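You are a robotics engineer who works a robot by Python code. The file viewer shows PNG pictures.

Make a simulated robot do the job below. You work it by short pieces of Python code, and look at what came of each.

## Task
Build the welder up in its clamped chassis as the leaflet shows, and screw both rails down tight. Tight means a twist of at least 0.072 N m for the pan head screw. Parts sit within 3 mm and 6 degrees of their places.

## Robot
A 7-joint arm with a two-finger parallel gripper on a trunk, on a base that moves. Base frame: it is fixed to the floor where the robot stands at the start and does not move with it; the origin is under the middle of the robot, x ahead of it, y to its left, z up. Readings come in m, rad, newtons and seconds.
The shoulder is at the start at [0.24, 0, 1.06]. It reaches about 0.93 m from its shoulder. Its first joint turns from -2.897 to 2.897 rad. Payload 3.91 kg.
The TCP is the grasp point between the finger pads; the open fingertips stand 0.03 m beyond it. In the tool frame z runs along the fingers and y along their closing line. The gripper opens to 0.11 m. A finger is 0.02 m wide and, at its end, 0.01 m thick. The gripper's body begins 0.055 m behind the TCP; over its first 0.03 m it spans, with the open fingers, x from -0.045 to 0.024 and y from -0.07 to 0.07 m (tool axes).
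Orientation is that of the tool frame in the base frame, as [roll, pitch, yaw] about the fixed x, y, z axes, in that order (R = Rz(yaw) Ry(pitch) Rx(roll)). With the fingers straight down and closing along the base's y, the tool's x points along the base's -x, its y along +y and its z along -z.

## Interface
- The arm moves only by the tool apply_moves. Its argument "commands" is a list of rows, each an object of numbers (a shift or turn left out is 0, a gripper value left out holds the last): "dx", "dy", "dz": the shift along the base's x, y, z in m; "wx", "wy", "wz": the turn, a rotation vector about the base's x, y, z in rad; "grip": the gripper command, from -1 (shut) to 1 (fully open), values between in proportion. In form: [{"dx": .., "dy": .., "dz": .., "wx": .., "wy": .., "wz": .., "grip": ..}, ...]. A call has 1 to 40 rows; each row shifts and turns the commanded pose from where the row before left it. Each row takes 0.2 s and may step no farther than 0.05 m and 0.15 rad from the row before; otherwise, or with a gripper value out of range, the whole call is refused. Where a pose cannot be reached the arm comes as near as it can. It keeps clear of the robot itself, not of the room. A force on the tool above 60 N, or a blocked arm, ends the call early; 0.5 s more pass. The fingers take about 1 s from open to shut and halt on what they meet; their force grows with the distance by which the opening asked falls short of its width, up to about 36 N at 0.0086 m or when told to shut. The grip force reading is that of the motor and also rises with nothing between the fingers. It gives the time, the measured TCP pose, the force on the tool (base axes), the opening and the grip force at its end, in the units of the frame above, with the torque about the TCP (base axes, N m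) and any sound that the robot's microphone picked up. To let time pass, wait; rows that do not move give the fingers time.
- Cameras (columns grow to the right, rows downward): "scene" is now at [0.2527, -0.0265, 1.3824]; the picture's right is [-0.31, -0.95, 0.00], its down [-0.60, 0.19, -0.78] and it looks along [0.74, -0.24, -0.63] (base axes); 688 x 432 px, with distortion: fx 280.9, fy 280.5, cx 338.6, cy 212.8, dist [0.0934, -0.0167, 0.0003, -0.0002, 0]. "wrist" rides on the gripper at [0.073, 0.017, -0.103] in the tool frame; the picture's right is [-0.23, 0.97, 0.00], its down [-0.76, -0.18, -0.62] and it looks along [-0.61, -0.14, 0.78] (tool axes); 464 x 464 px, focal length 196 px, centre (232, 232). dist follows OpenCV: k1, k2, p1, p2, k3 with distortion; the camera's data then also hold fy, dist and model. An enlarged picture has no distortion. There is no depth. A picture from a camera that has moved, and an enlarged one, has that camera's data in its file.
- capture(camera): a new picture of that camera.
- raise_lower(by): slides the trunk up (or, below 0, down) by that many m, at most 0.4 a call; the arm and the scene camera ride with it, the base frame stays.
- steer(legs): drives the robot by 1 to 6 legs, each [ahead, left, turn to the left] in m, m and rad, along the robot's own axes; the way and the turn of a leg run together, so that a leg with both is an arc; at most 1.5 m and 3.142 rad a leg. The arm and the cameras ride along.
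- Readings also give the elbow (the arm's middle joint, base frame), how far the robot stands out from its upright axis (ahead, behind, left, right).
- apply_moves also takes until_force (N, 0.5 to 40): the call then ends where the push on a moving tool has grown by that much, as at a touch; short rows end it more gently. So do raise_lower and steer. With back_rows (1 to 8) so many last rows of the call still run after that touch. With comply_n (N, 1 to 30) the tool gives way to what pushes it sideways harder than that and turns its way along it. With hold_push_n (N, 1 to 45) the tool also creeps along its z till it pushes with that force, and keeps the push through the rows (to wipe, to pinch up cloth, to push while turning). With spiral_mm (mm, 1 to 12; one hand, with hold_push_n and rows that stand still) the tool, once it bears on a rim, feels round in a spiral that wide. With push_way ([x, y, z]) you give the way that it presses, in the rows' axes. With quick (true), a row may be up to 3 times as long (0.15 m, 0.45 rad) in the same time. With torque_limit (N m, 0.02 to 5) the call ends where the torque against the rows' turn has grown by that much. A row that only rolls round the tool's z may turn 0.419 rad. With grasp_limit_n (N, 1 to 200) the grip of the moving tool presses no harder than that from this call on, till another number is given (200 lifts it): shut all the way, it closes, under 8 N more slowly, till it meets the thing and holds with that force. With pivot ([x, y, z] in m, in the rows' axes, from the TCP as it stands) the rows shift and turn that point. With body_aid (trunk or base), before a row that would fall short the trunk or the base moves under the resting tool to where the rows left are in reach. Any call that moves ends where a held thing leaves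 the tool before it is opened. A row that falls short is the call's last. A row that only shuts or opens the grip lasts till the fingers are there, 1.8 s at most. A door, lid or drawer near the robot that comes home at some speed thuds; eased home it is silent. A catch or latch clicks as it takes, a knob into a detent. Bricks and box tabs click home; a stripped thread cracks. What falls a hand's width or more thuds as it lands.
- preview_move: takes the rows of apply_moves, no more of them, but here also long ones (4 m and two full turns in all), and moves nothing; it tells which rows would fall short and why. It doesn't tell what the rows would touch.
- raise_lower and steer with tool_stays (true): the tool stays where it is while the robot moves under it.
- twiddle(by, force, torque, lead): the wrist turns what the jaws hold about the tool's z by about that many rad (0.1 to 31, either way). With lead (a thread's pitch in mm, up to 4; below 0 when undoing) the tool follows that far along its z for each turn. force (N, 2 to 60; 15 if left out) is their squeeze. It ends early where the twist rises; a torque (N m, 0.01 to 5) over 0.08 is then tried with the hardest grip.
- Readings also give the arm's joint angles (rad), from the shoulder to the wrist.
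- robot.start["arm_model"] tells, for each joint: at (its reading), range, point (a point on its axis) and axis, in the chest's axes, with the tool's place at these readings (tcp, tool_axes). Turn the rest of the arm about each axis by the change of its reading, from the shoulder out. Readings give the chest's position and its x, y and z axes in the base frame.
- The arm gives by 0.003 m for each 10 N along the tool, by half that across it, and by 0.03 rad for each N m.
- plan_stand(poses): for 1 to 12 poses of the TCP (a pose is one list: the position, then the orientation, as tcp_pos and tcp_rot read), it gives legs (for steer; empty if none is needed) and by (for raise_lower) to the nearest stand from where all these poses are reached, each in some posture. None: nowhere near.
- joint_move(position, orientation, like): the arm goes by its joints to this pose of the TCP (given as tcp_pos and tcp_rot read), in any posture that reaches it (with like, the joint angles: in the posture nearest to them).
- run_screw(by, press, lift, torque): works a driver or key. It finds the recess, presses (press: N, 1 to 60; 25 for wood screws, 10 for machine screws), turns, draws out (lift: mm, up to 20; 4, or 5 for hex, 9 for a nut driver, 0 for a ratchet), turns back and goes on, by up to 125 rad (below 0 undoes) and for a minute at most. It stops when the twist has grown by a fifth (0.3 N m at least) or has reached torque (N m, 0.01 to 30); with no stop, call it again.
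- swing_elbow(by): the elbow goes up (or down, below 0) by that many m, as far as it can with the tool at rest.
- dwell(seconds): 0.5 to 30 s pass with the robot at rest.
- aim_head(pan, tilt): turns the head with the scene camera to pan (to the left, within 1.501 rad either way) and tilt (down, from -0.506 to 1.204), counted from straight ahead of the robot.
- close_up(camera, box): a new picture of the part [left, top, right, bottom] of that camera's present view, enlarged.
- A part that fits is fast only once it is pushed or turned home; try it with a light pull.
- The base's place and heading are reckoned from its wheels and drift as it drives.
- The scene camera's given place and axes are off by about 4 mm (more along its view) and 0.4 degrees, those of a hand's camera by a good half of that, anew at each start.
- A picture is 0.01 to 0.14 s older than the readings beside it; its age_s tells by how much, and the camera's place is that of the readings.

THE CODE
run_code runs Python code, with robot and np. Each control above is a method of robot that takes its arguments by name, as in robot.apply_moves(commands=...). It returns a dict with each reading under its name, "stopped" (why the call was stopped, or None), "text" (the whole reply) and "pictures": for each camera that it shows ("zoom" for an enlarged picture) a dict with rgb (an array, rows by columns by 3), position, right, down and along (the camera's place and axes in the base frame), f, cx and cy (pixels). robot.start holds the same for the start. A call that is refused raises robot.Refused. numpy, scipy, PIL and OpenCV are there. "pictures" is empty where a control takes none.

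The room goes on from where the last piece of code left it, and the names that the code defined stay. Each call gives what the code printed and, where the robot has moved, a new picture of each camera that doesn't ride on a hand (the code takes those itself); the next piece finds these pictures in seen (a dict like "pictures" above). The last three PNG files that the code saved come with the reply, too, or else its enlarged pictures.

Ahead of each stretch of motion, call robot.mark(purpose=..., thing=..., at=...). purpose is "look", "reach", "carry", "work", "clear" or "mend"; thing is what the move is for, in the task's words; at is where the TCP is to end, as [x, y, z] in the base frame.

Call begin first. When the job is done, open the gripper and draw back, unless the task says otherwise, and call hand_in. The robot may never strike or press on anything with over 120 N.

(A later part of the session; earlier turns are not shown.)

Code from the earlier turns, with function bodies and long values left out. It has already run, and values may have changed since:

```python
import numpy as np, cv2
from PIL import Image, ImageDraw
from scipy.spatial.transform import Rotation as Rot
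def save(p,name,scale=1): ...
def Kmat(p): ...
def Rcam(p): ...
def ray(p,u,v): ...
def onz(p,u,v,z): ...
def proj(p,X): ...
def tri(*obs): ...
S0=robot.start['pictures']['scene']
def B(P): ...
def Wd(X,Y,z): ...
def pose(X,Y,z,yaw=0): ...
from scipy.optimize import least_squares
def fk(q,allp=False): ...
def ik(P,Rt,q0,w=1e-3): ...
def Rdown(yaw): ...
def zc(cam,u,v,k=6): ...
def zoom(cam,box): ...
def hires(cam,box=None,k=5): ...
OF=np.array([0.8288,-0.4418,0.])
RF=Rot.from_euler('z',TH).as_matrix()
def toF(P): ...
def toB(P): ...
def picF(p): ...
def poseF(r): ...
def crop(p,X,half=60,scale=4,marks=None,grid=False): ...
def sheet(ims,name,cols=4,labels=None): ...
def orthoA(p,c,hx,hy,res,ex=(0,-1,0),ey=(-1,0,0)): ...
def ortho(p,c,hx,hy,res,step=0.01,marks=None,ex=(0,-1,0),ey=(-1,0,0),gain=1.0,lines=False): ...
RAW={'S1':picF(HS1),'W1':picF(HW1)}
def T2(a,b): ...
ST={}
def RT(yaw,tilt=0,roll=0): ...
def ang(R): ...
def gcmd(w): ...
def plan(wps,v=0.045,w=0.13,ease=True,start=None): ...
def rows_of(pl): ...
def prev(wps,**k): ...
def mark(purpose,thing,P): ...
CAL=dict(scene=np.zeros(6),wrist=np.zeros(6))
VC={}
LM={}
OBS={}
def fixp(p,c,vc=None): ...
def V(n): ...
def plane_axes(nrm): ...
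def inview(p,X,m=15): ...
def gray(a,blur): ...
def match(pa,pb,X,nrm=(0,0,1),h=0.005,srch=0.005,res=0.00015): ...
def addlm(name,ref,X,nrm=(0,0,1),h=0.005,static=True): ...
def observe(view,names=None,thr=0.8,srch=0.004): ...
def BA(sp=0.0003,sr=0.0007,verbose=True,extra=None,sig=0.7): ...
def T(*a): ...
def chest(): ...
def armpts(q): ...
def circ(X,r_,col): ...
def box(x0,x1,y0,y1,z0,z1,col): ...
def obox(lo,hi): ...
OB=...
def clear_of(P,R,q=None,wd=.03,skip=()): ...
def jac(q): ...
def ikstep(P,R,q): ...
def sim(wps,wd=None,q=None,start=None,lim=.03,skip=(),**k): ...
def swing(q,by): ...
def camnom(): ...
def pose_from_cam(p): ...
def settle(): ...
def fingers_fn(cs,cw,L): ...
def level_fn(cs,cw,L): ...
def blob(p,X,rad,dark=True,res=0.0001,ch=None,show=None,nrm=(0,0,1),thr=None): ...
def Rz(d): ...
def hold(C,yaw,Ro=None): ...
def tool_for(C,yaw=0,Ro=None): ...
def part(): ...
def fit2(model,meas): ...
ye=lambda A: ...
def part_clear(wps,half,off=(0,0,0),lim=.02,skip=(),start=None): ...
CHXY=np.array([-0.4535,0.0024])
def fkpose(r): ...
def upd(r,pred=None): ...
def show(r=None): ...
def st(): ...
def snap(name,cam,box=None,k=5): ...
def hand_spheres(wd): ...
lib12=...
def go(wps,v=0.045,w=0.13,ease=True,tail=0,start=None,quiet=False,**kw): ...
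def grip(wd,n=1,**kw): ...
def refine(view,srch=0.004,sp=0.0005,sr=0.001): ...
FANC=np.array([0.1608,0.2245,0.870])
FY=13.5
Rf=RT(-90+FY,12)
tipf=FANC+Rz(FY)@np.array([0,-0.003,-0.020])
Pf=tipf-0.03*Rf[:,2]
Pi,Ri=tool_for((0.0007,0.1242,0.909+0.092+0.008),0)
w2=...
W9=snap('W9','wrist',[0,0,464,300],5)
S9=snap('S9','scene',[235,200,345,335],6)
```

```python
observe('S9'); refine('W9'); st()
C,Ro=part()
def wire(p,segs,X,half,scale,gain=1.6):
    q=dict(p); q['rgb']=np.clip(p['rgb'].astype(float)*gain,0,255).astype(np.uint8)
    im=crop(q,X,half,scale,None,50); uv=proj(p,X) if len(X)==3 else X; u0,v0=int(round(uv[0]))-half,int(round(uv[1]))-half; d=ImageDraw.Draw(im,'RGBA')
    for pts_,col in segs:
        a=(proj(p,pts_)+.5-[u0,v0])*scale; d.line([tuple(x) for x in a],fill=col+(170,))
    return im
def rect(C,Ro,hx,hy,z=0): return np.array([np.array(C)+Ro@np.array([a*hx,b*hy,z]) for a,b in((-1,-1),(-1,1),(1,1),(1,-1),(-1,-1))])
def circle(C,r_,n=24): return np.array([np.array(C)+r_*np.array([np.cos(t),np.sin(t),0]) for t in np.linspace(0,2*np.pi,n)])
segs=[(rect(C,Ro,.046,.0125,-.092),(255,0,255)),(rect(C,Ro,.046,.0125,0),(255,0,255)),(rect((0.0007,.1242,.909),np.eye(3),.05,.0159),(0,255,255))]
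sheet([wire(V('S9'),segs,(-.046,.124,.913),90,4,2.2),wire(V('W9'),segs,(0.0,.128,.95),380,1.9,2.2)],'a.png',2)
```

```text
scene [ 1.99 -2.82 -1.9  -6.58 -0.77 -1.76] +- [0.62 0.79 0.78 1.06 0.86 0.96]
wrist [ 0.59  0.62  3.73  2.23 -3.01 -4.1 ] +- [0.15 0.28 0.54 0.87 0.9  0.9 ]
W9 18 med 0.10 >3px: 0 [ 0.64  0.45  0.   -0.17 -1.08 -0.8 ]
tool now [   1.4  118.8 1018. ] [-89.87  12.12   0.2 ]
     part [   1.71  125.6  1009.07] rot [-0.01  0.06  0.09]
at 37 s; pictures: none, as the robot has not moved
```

View /workdir/runs/start0/a.png

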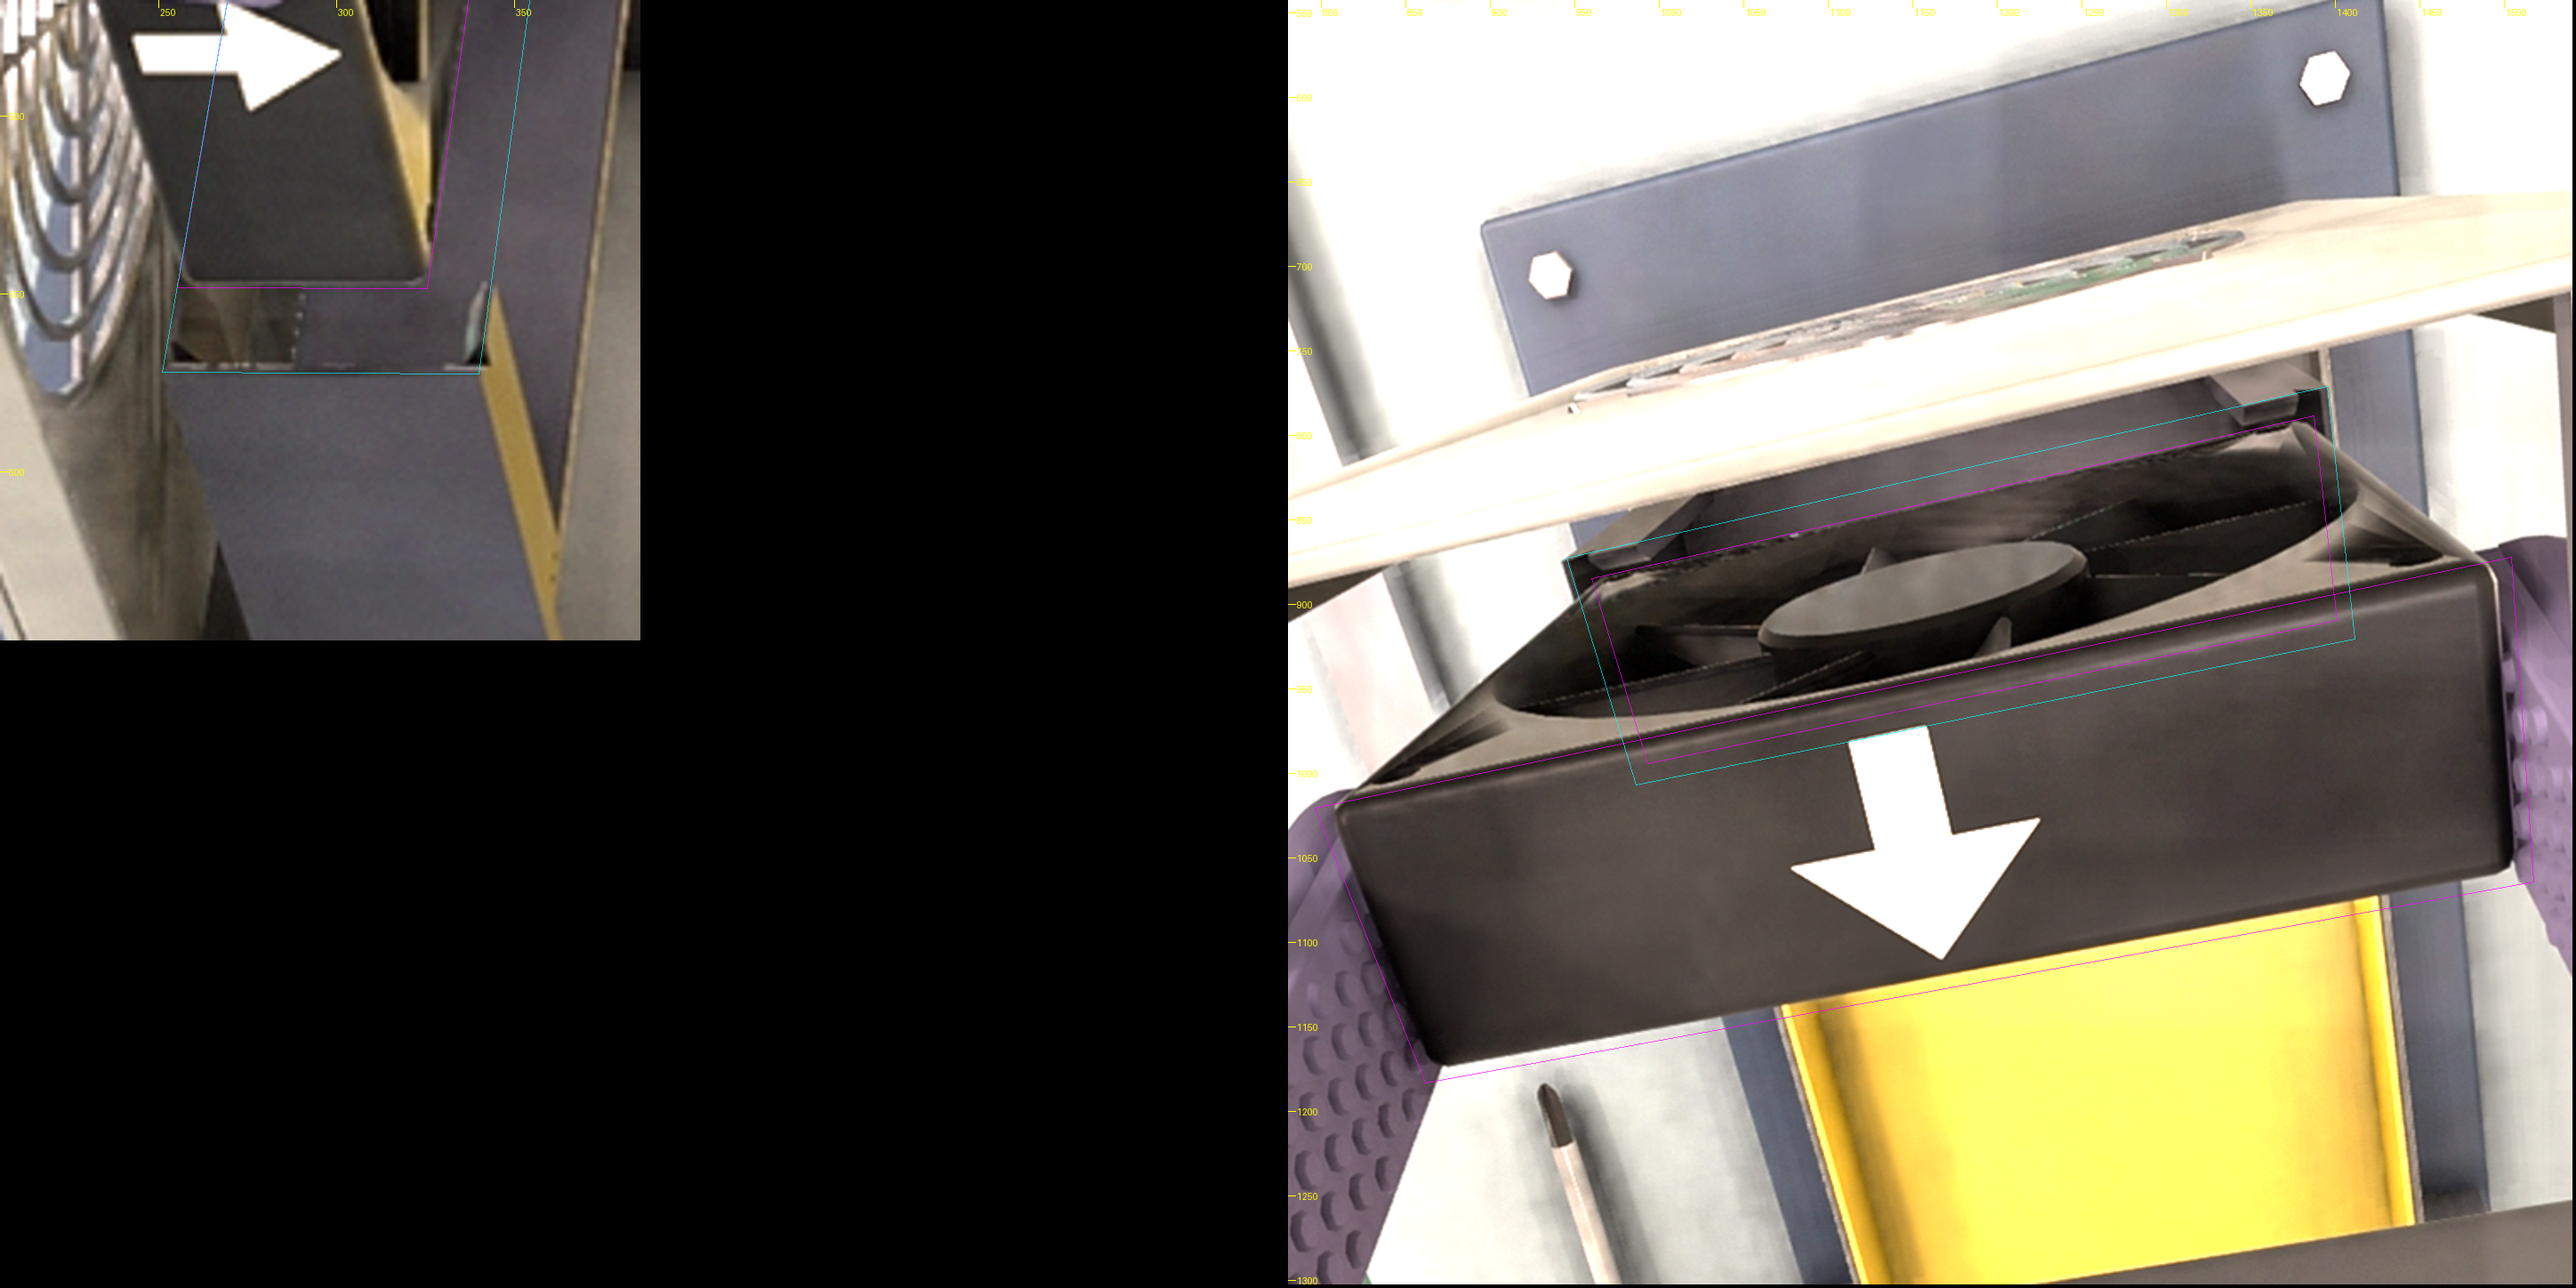

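```python
P1,Ri=tool_for((0.0007,0.1237,1.006),0); P2,_=tool_for((0.0007,0.1237,0.944),0)
go([(P1,Ri,None,0.002),(P2,Ri)],v=0.005,until_force=6); st()
```

```text
t=40.4 P [ -0.2 116.6 955.4] ypr [-89.9   12.16   0.03] F [0.8 0.6 0.1] T [ 0.03 -0.01 -0.01] w 91.4 ff 24.5 elb [-0.117 -0.27   1.171] q [ 0.95  1.63 -1.6   2.29 -1.49  1.31 -0.24]
     tcp (-0.6 -0.7 0.4) cam (0.8 -0.3 -0.0) fk (-0.1 0.4 0.7) pred (0.6 0.3 -2.5) chest z 1.1560
     part [  0.15 123.42 946.46] rot [ 0.03 -0.1   0.03]
at 40 s; pictures: scene
```

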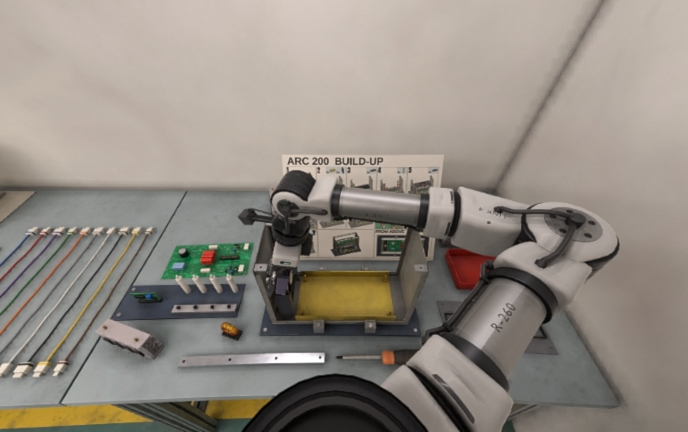

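```python
go([(ST['P']-[0,0,0.006],None)],v=0.002,until_force=6); st()
S10=snap('S10','scene',[235,200,345,335],6); observe('S10')
C,Ro=part(); segs=[(rect((0.0007,.1237,.8555),np.eye(3),.047,.0159),(0,255,255)),(rect(C,Ro,.046,.0125,-.092),(255,0,255))]
wire(V('S10'),segs,(0,.115,.89),200,2.5,2.2).save('a.png')
```

```text
t=41.7 P [ -0.6 116.2 955.4] ypr [-89.91  12.17   0.03] F [0.4 0.  0.7] T [0.02 0.03 0.02] w 91.4 ff 24.1 elb [-0.117 -0.27   1.171] q [ 0.95  1.63 -1.6   2.29 -1.49  1.31 -0.24]
     tcp (-0.1 -0.4 0.4) cam (1.2 0.0 0.0) fk (0.3 0.7 0.6) pred - chest z 1.1559
   > stopped in row 4: the force on the tool changed by as much as was asked; the commanded pose now lies on the row's line, as far along as the tool got
     part [ -0.26 123.05 946.44] rot [ 0.03 -0.1   0.02]
at 42 s; pictures: scene, a.png
```

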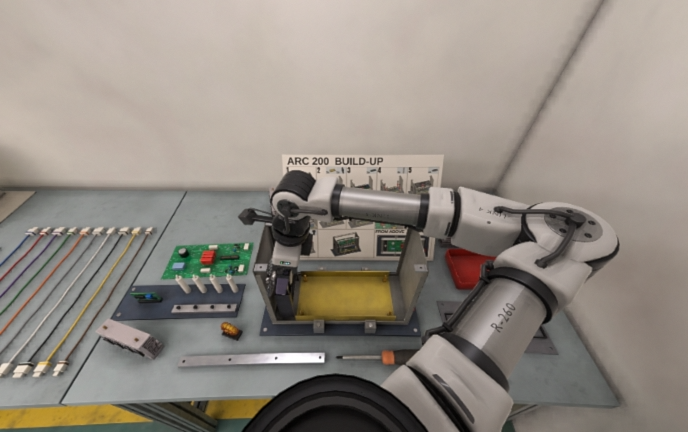

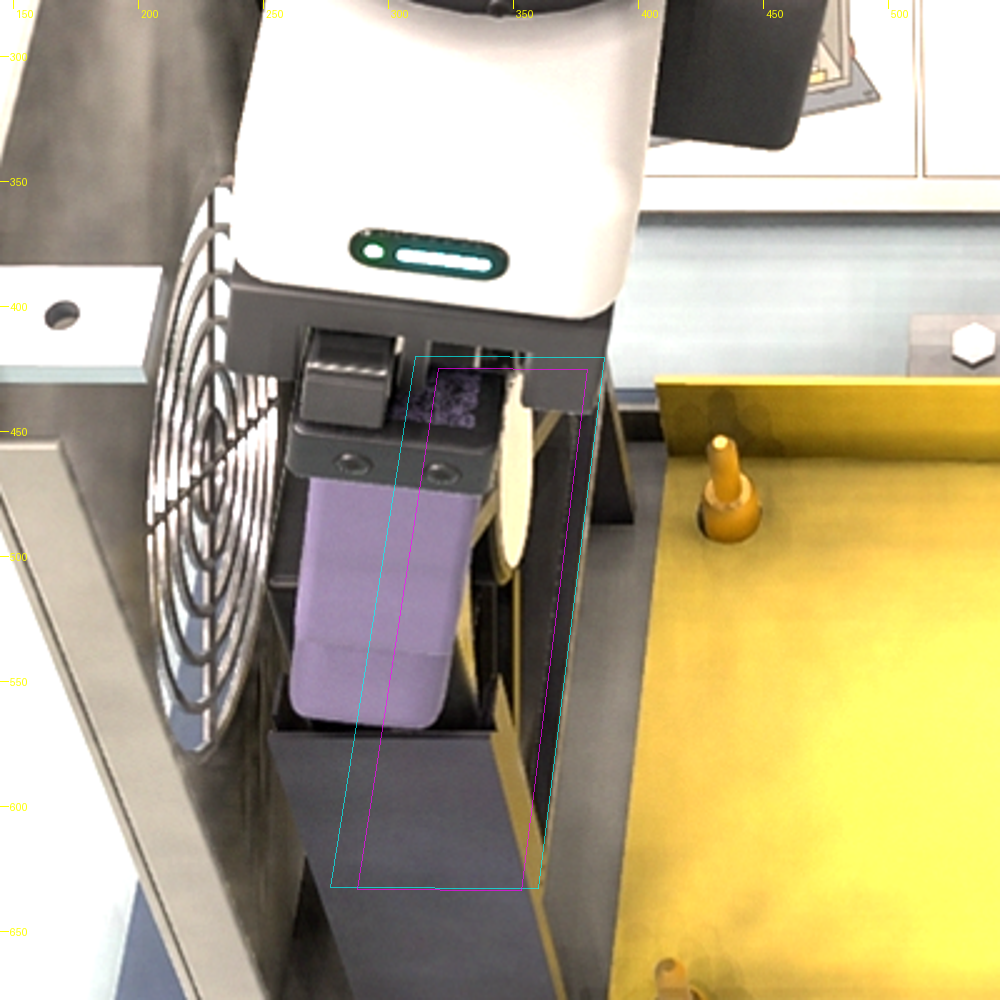

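```python
P0=ST['P'].copy()
mark('clear','fan',P0+[0,-0.03,0.08])
grip(0.106)
Rl=RT(-90,0); Pl=np.array([0.275,-0.06,1.115])
w1=[(P0+[0,-0.012,0.035],None,None,0.02),(P0+[0.01,-0.05,0.15],None,0.06,0.05),(Pl,Rl,0.055)]
sim(w1,lim=.03)
mark('reach','capacitor board',Pl)
go(w1,tail=1)
W10=snap('W10','wrist',[0,0,464,300],5); save(W10,'a.png',0.6)
```

```text
t=42.4 P [ -0.1 117.3 955.5] ypr [-89.9   12.18   0.12] F [0.3 0.4 0. ] T [ 0.    0.05 -0.02] w 106.4 ff 0.1 elb [-0.116 -0.268  1.174] q [ 0.95  1.63 -1.6   2.29 -1.49  1.31 -0.24]
     tcp (-0.1 0.5 0.0) cam (0.2 0.1 -0.1) fk (0.5 0.3 0.8) pred (-0.5 -1.1 -0.0) chest z 1.1560
   > mean force: [-0.17, -0.27, -0.07]
sim: ikerr 0.0000 q [ 0.67  1.82 -1.5   1.09 -1.38  1.75 -1.12] elb [-0.057 -0.184  1.249] | body-tabBL 6@0%, body-tabFL 6@0%, finger-flBL 15@0%, finger-flFL 15@0%, finger-holder 16@0%, body-flBL 20@0%, body-flFL 21@0%, finger-tabBL 21@0%, finger-tabFL 21@0%, finger-wallL 24@0%, body-wallL 28@0%
t=45.5 P [ 275.4  -60.  1113.6] ypr [-90.07   0.05   0.03] F [ 0.6  0.3 -0.6] T [-0.04  0.05 -0.02] w 55.2 ff 0.0 elb [-0.058 -0.182  1.246] q [ 0.66  1.83 -1.5   1.08 -1.37  1.75 -1.12]
     tcp (-0.1 -0.0 -0.3) cam (0.1 0.1 -0.3) fk (0.8 0.1 1.1) pred (-0.4 0.0 1.4) chest z 1.1560
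at 45 s; pictures: scene, a.png
```

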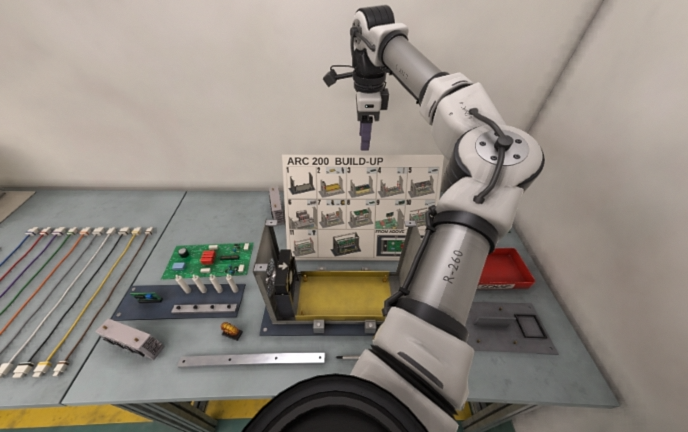

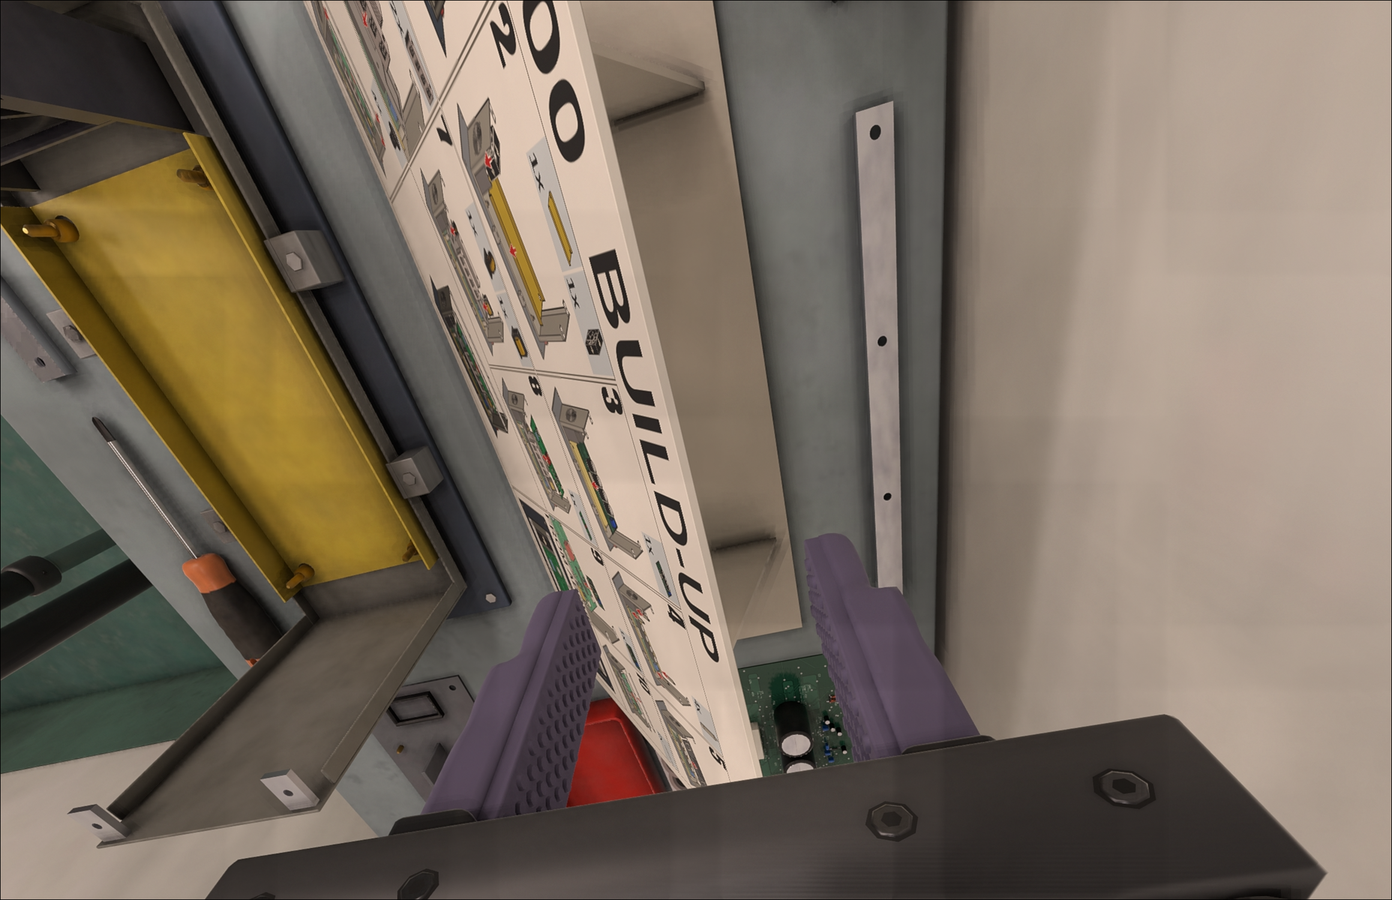

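```python
refine('W10')
p=V('W10')
for uv,z in(((875,132),.79),((882,341),.79),((887,496),.79),((835,0),.78),((948,3),.78),((937,640),.78),((714,0),.782),((802,627),.782),((705,88),.782),((775,540),.782)): print(uv,onz(p,uv[0]/.6,uv[1]/.6,z)*1e3)
for a,b in(((991,253),(1010,192)),((1020,253),(1040,192)),((1049,253),(1071,192)),((1078,254),(1103,193))): print(T('S2',a[0]*2,a[1]*2,'S1',b[0]*2,b[1]*2))
S11=snap('S11','scene',[240,170,330,260],6)
sheet([crop(p,(835/.6,60),120,3,None,50),crop(p,(795/.6,720/.6),120,3,None,50)],'a.png',2)
sheet([ortho(V(n),(0.28,-0.40,0.7816),0.14,0.08,0.0004,gain=1.5) for n in('S2','W10')]+[ortho(V(n),(0.28,-0.40,0.829),0.14,0.08,0.0004,gain=1.5) for n in('S1','S2')],'b.png',2)
```

```text
scene [ 2.06 -2.72 -2.34 -6.41 -0.64 -1.43] +- [0.6  0.73 0.7  0.93 0.83 0.84]
wrist [ 0.5   0.7   3.49  2.12 -3.11 -3.96] +- [0.15 0.28 0.53 0.74 0.83 0.81]
W10 18 med 0.27 >3px: 1 [0.07 0.54 0.04 0.07 0.13 0.49]
tool now [ 275.5  -59.5 1113.7] [-90.04   0.05   0.04]
(875, 132) [390.6843  29.8469 790.    ]
(882, 341) [390.7899 -66.9961 790.    ]
(887, 496) [ 390.7636 -166.4337  790.    ]
(835, 0) [376.116   82.0272 780.    ]
(948, 3) [429.5398  68.498  780.    ]
(937, 640) [ 431.5666 -309.2881  780.    ]
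(714, 0) [318.7339  95.0822 782.    ]
(802, 627) [ 318.2111 -268.3892  782.    ]
(705, 88) [307.9681  66.895  782.    ]
(775, 540) [ 307.1767 -185.1742  782.    ]
(array([ 289.9, -357.1,  831.1]), array([0.5, 0.5]))
(array([ 294.1, -395.2,  827.4]), array([0.1, 0.1]))
(array([ 295.2, -432.2,  826.6]), array([0.2, 0.2]))
(array([ 291.3, -467. ,  828.7]), array([0.1, 0.1]))
at 45 s; pictures: a.png, b.png
```

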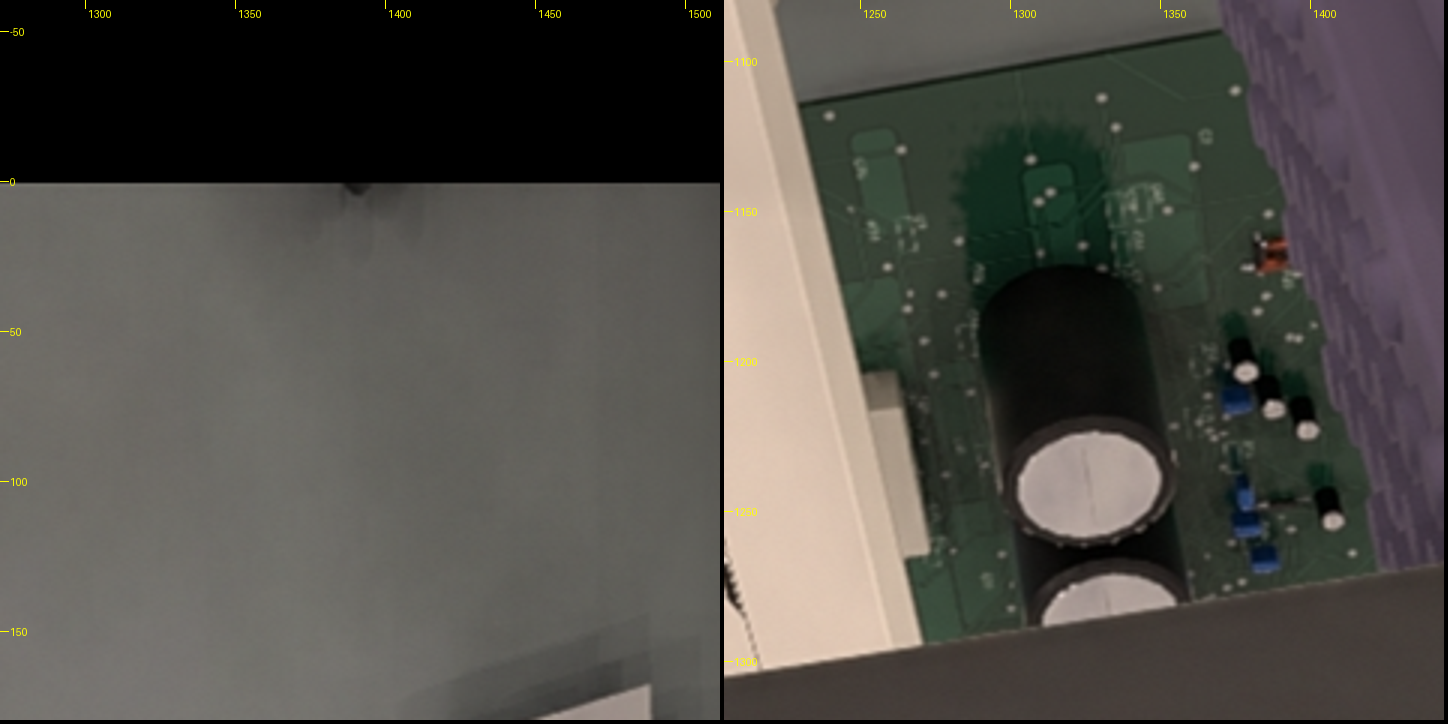

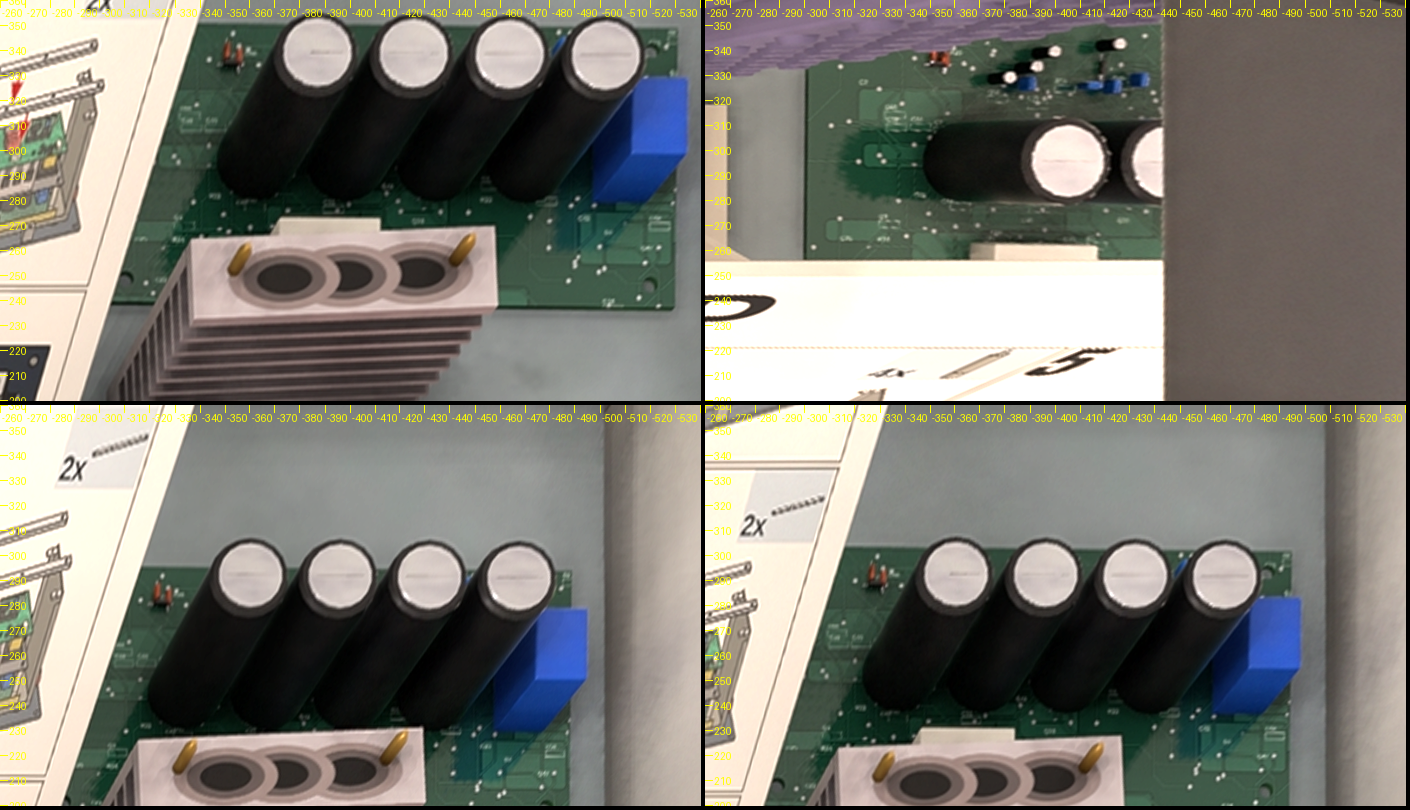

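```python
S12=snap('S12','scene',[480,0,688,432],4); save(S12,'a.png',0.6)
p0=picF(S0); p0['cam']='scene'; p0=fixp(p0,CAL['scene'])
def onplane(p,u,v,ax,val): o,d=ray(p,u,v); return o+d*(val-o[ax])/d[ax]
for Yw in(-0.565,-0.7,-0.8):
    print(Yw,[np.round(onplane(p,u,v,1,Yw),3) for p,u,v in((p0,555,352),(p0,608,430),(V('W1'),126*2,0),(V('W1'),215*2,165*2))])
for n,uvs in(('S1',((1190*2,5*2),(1113*2,152*2))),('S2',((1185*2,30*2),(1090*2,210*2)))):
    print(n,[np.round(onplane(V(n),u,v,1,-0.565),3) for u,v in uvs])
save(RAW['W1'],'b.png',0.5)
```

```text
-0.565 [array([-0.161, -0.565,  0.314]), array([-0.386, -0.565,  0.329]), array([-0.462, -0.565,  0.292]), array([-0.279, -0.565,  0.287])]
-0.7 [array([-0.074, -0.7  ,  0.131]), array([-0.337, -0.7  ,  0.149]), array([-0.544, -0.7  ,  0.049]), array([-0.319, -0.7  ,  0.043])]
-0.8 [array([-0.009, -0.8  , -0.005]), array([-0.3  , -0.8  ,  0.015]), array([-0.605, -0.8  , -0.131]), array([-0.348, -0.8  , -0.138])]
S1 [array([ 0.446, -0.565,  0.982]), array([ 0.446, -0.565,  0.769])]
S2 [array([ 0.446, -0.565,  1.05 ]), array([ 0.448, -0.565,  0.762])]
at 45 s; pictures: a.png, b.png
```

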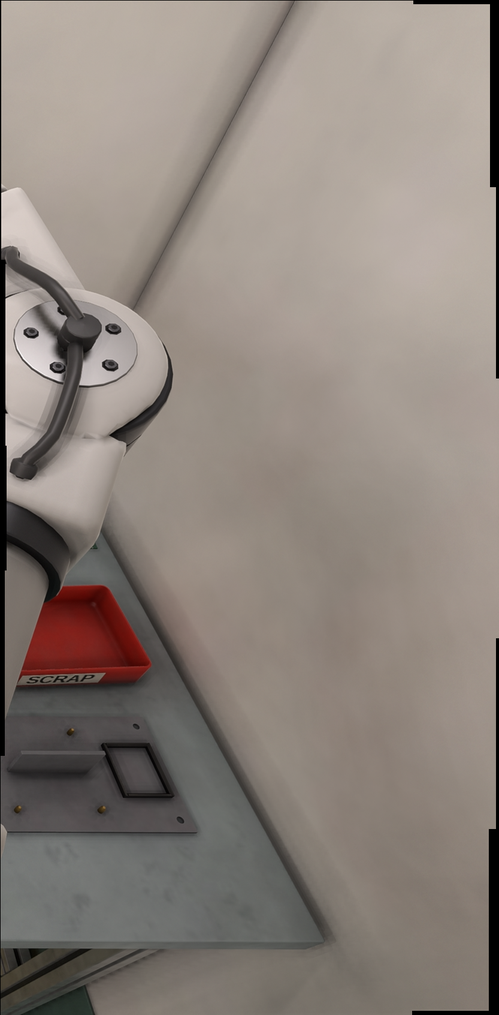

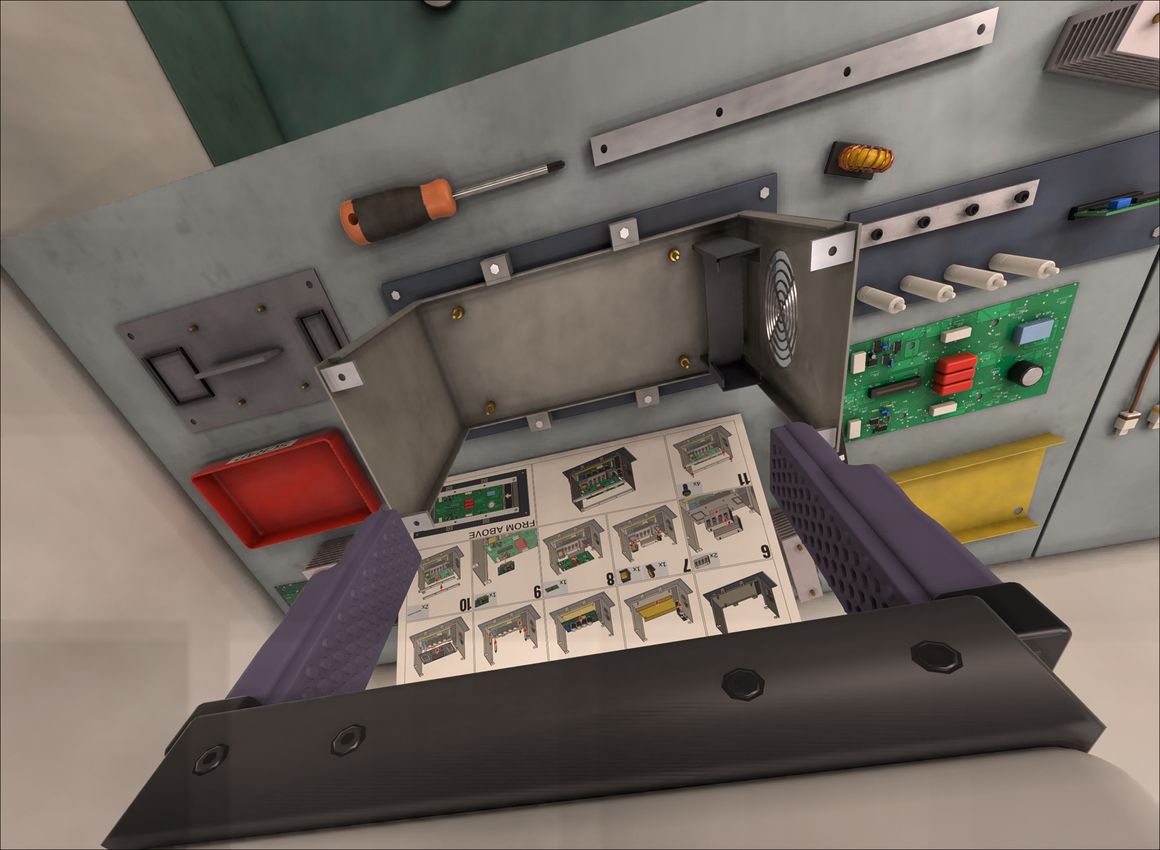

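```python
Sf=picF(seen['scene']); Sf['cam']='scene'
def sweep(pa,pb,c,ax,vals,hx,hy,ex,ey,res=0.002):
    out=[]
    for v_ in vals:
        o=pa['position'];cc=o+(np.array(c)-o)*(v_-o[ax])/(c[ax]-o[ax]);s=(v_-o[ax])/(c[ax]-o[ax])
        g=[]
        for p in(pa,pb):
            q=dict(p);q['rgb']=cv2.GaussianBlur(p['rgb'].astype(np.float32),(0,0),2)
            a=np.log(orthoA(q,cc,hx*s,hy*s,res*s,ex,ey).mean(2)+1);a=cv2.GaussianBlur(a,(0,0),2)-cv2.GaussianBlur(a,(0,0),9);g.append(a[12:-12,12:-12].ravel())
        out.append(np.corrcoef(*g)[0,1])
    return np.round(out,2)
vals=np.arange(-.52,-.84,-.02);print(np.round(vals,2))
for a,b in(('S2','S1'),('S12','S1'),('S12','W1')):
    print(a,b,sweep(V(a),V(b),(0.22,-0.565,0.92) if b!='W1' else (-0.0,-0.565,0.88),1,vals,0.12,0.085,(-1,0,0),(0,0,-1)))
vals=np.arange(.42,.52,.005);print(np.round(vals,3))
for a,b,c in(('S2','W10',(0.445,-0.05,0.95)),('S2','W2',(0.445,0.30,0.9)),('S1','W2',(0.445,0.30,0.9))):
    print(a,b,sweep(V(a),V(b),c,0,vals,0.085,0.07,(0,-1,0),(0,0,-1)))
print(onplane(V('S12'),85/.6,985/.6,1,-.565),onplane(V('S12'),85/.6,985/.6,2,0))
```

```text
[-0.52 -0.54 -0.56 -0.58 -0.6  -0.62 -0.64 -0.66 -0.68 -0.7  -0.72 -0.74 -0.76 -0.78 -0.8  -0.82]
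code53:10: RuntimeWarning: invalid value encountered in log
  a=np.log(orthoA(q,cc,hx*s,hy*s,res*s,ex,ey).mean(2)+1);a=cv2.GaussianBlur(a,(0,0),2)-cv2.GaussianBlur(a,(0,0),9);g.append(a[12:-12,12:-12].ravel())
S2 S1 [nan nan nan nan nan nan nan nan nan nan nan nan nan nan nan nan]
S12 S1 [nan nan nan nan nan nan nan nan nan nan nan nan nan nan nan nan]
S12 W1 [  nan  0.16  0.07   nan   nan   nan   nan   nan   nan -0.17 -0.21 -0.15 -0.06  0.02  0.09  0.02]
[0.42  0.425 0.43  0.435 0.44  0.445 0.45  0.455 0.46  0.465 0.47  0.475 0.48  0.485 0.49  0.495 0.5   0.505 0.51  0.515 0.52 ]
S2 W10 [nan nan nan nan nan nan nan nan nan nan nan nan nan nan nan nan nan nan nan nan nan]
S2 W2 [nan nan nan nan nan nan nan nan nan nan nan nan nan nan nan nan nan nan nan nan nan]
S1 W2 [nan nan nan nan nan nan nan nan nan nan nan nan nan nan nan nan nan nan nan nan nan]
[-0.1509 -0.565   0.2911] [-0.1037 -0.7047  0.    ]
at 45 s; pictures: none, as the robot has not moved
```

```python
OB['wallRight']=obox((-1.2,-.7,0),(.5,-.558,2)); OB['wallBack']=obox((.441,-1,0),(.5,2,2))
OB['fan']=obox((-.046,.111,.85),(.047,.137,.947))
OB['burnt']=obox((.19,-.42,.78),(.23,-.31,.85))
lib13=r'''
CHYAW=0.19
def fkpose(r):
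    c=toF(r['chest position']);c[:2]=CHXY;Rc=Rz(CHYAW);P,R=fk(np.array(r['joint angles']));return c+Rc@P,Rc@R
def chest():
    c=toF(ST['r']['chest position']);c[:2]=CHXY
    return c+ST.get('simshift',0),Rz(CHYAW)
def relocate(name,box,k=5,srch=0.015):
    """after a drive: find the base's error from the landmarks and move the frame"""
    global RF,OF,CHXY,CHYAW
    ST.pop('scxy',None); r=ST['r']
    raw=hires('scene',box,k)
    def mk():
        p=picF(raw);p['tcp']=(ST['P'],ST['R']);p['name']=name;RAW[name]=p;VC.pop(name,None)
    for s in(srch,0.003):
        mk(); n=observe(name,srch=s,thr=0.85 if s>0.005 else 0.8); p=V(name)
        ns=[k_[1] for k_ in OBS if k_[0]==name]; X=np.array([LM[a]['X'] for a in ns]); uv=np.array([OBS[(name,a)] for a in ns]); c0=p['position'].copy()
        def f(e):
            Y=(X-c0-[e[0],e[1],e[3]])@Rz(e[2])+c0; return np.r_[(proj(p,Y)-uv).ravel(),e[3]/0.001]
        sol=least_squares(f,np.zeros(4),loss='cauchy',f_scale=1.0,x_scale=[.001,.001,.1,.001]); sol=least_squares(f,sol.x,loss='cauchy',f_scale=.5,x_scale=[.001,.001,.1,.001]); e=sol.x
        print('relocate',n,'shift',np.round(e[[0,1,3]]*1e3,2),'yaw %.3f'%e[2],'med res %.2f'%np.median(abs(sol.fun)))
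        t=np.array([e[0],e[1],0]);Re=Rz(e[2]);c0[2]=0
        # new F = Re (old F - c0) + c0 + t
        RFn=RF@Re.T; OF=OF+RF@c0-RFn@(c0+t); RF=RFn
    mk(); observe(name,srch=0.003)
    ax=RF.T@np.array(r['chest axes']).T; CHYAW=np.degrees(np.arctan2(ax[1,0],ax[0,0]))
    sc=picF(raw)['position']; ST['scxy']=sc[:2].copy()
    CHXY=sc[:2]-(Rz(CHYAW)@np.array([*SCOFF,0]))[:2]
    print('chest',CHXY,toF(r['chest position']),'yaw %.2f'%CHYAW); ST['cmd']=None; upd(r); show()
'''
open('lib13.py','w').write(lib13); exec(lib13)
SCOFF=(Rz(-0.19)@np.array([-0.3424+0.4535,0.003-0.0024,0]))[:2]
mark('reach','capacitor board',ST['P']+[0.02,-0.14,0])
r=robot.steer(legs=[[0.02,-0.14,0.0]]); ST['r']=r; print(r['text'])
relocate('S13',[200,130,560,400])
save(RAW['S13'],'a.png',0.6)
```

```text
time: 47.3
tcp_pos: [1.0536, -0.7169, 1.1135]
tcp_rot: [-3.141, -0.001, 1.272]
contact_force: [0.4, 0.4, -0.3]
wrist_torque: [-0.02, -0.04, 0.02]
grip_width: 0.0552
finger_force: 0.0
joint angles: [0.661, 1.826, -1.503, 1.082, -1.374, 1.749, -1.121]
elbow: [0.6976, -0.736, 1.2452]
trunk travel left (down, up): [-0.67, 0.012]
robot x, y, heading: [0.2416, -0.4064, -0.294]
stands out: [0.925, 0.34, 0.34, 0.34]
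chest position: [0.3748, -0.4436, 1.1562]
chest axes: [[0.9568, -0.2906, 0.0002], [0.2906, 0.9568, -0.0003], [-0.0001, 0.0003, 1.0]]
head pan, tilt: [0.0, 0.801]
relocate 59 shift [ 0.77 -0.74 -0.15] yaw 0.045 med res 0.08
relocate 59 shift [-0.01  0.   -0.14] yaw -0.000 med res 0.08
chest [-0.4326 -0.1366] [-0.4326 -0.136   1.1562] yaw 0.25
t=47.3 P [ 296.4 -197.8 1113.5] ypr [-89.91   0.05   0.05] F [ 0.3  0.5 -0.3] T [-0.01 -0.04  0.02] w 55.2 ff 0.0 elb [-0.038 -0.32   1.245] q [ 0.66  1.83 -1.5   1.08 -1.37  1.75 -1.12]
     tcp (0.1 0.7 0.0) cam (-0.4 -0.4 -0.5) fk (0.6 0.3 1.3) pred - chest z 1.1562
at 47 s; pictures: scene, a.png
```

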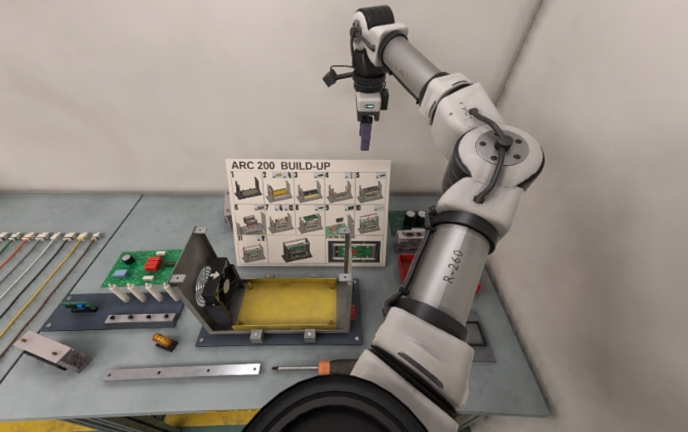

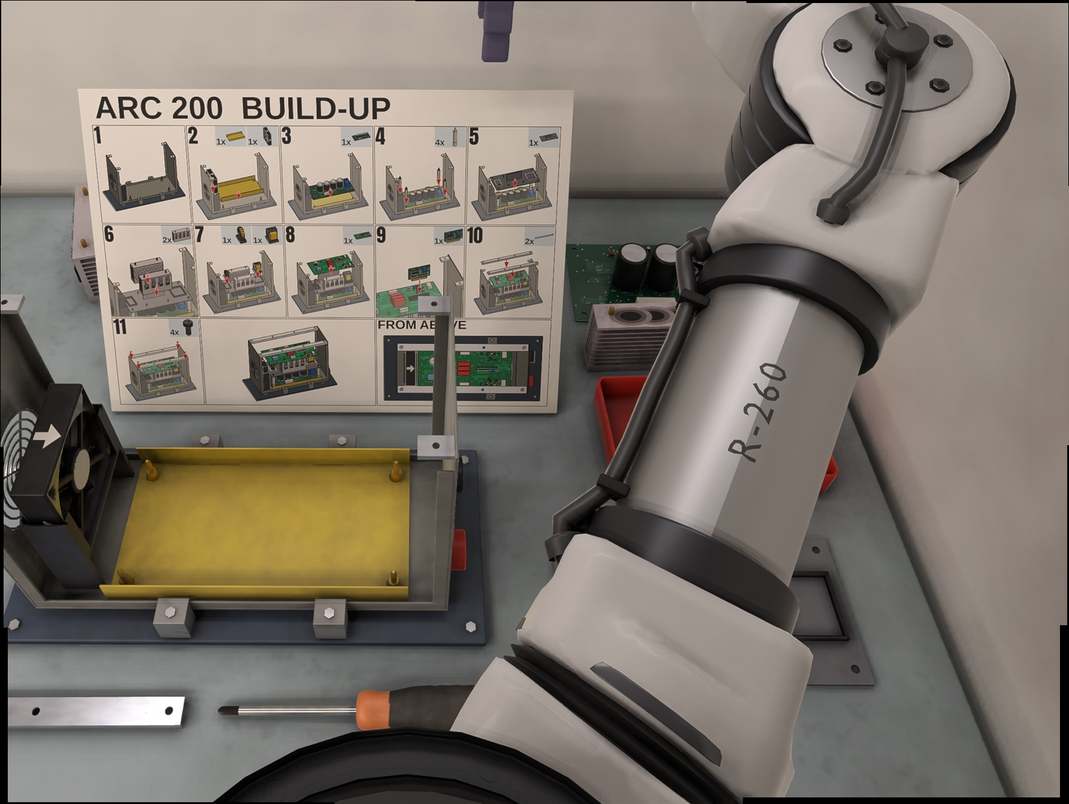

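```python
Rc=RT(-90,0); Pc=np.array([0.2945,-0.414,0.836])
w1=[((0.29,-0.42,1.09),Rc,0.055,0.08),(Pc+[0,0,0.06],Rc)]
sim(w1+[(Pc,Rc)],lim=.045)
mark('reach','capacitor board',Pc)
go(w1,tail=1)
W11=snap('W11','wrist',[0,0,464,300],5); save(W11,'a.png',0.6)
```

```text
sim: ikerr 0.0000 q [ 0.8   1.44 -1.68  0.75 -1.58  1.4  -1.61] elb [-0.059 -0.366  1.104] | finger-burnt 22@100%, finger-bench 26@100%, finger-leaflet 35@17%, body-burnt 41@100%
t=50.1 P [ 294.4 -414.6  893.8] ypr [-90.02   0.04   0.06] F [0.3 0.1 0. ] T [ 0.01 -0.03 -0.02] w 55.2 ff 0.0 elb [-0.062 -0.379  1.132] q [ 0.83  1.52 -1.66  0.81 -1.55  1.47 -1.58]
     tcp (-0.1 0.7 0.3) cam (0.5 -0.6 -0.3) fk (0.3 -0.3 0.3) pred (0.1 0.6 2.2) chest z 1.1561
at 50 s; pictures: scene, a.png
```

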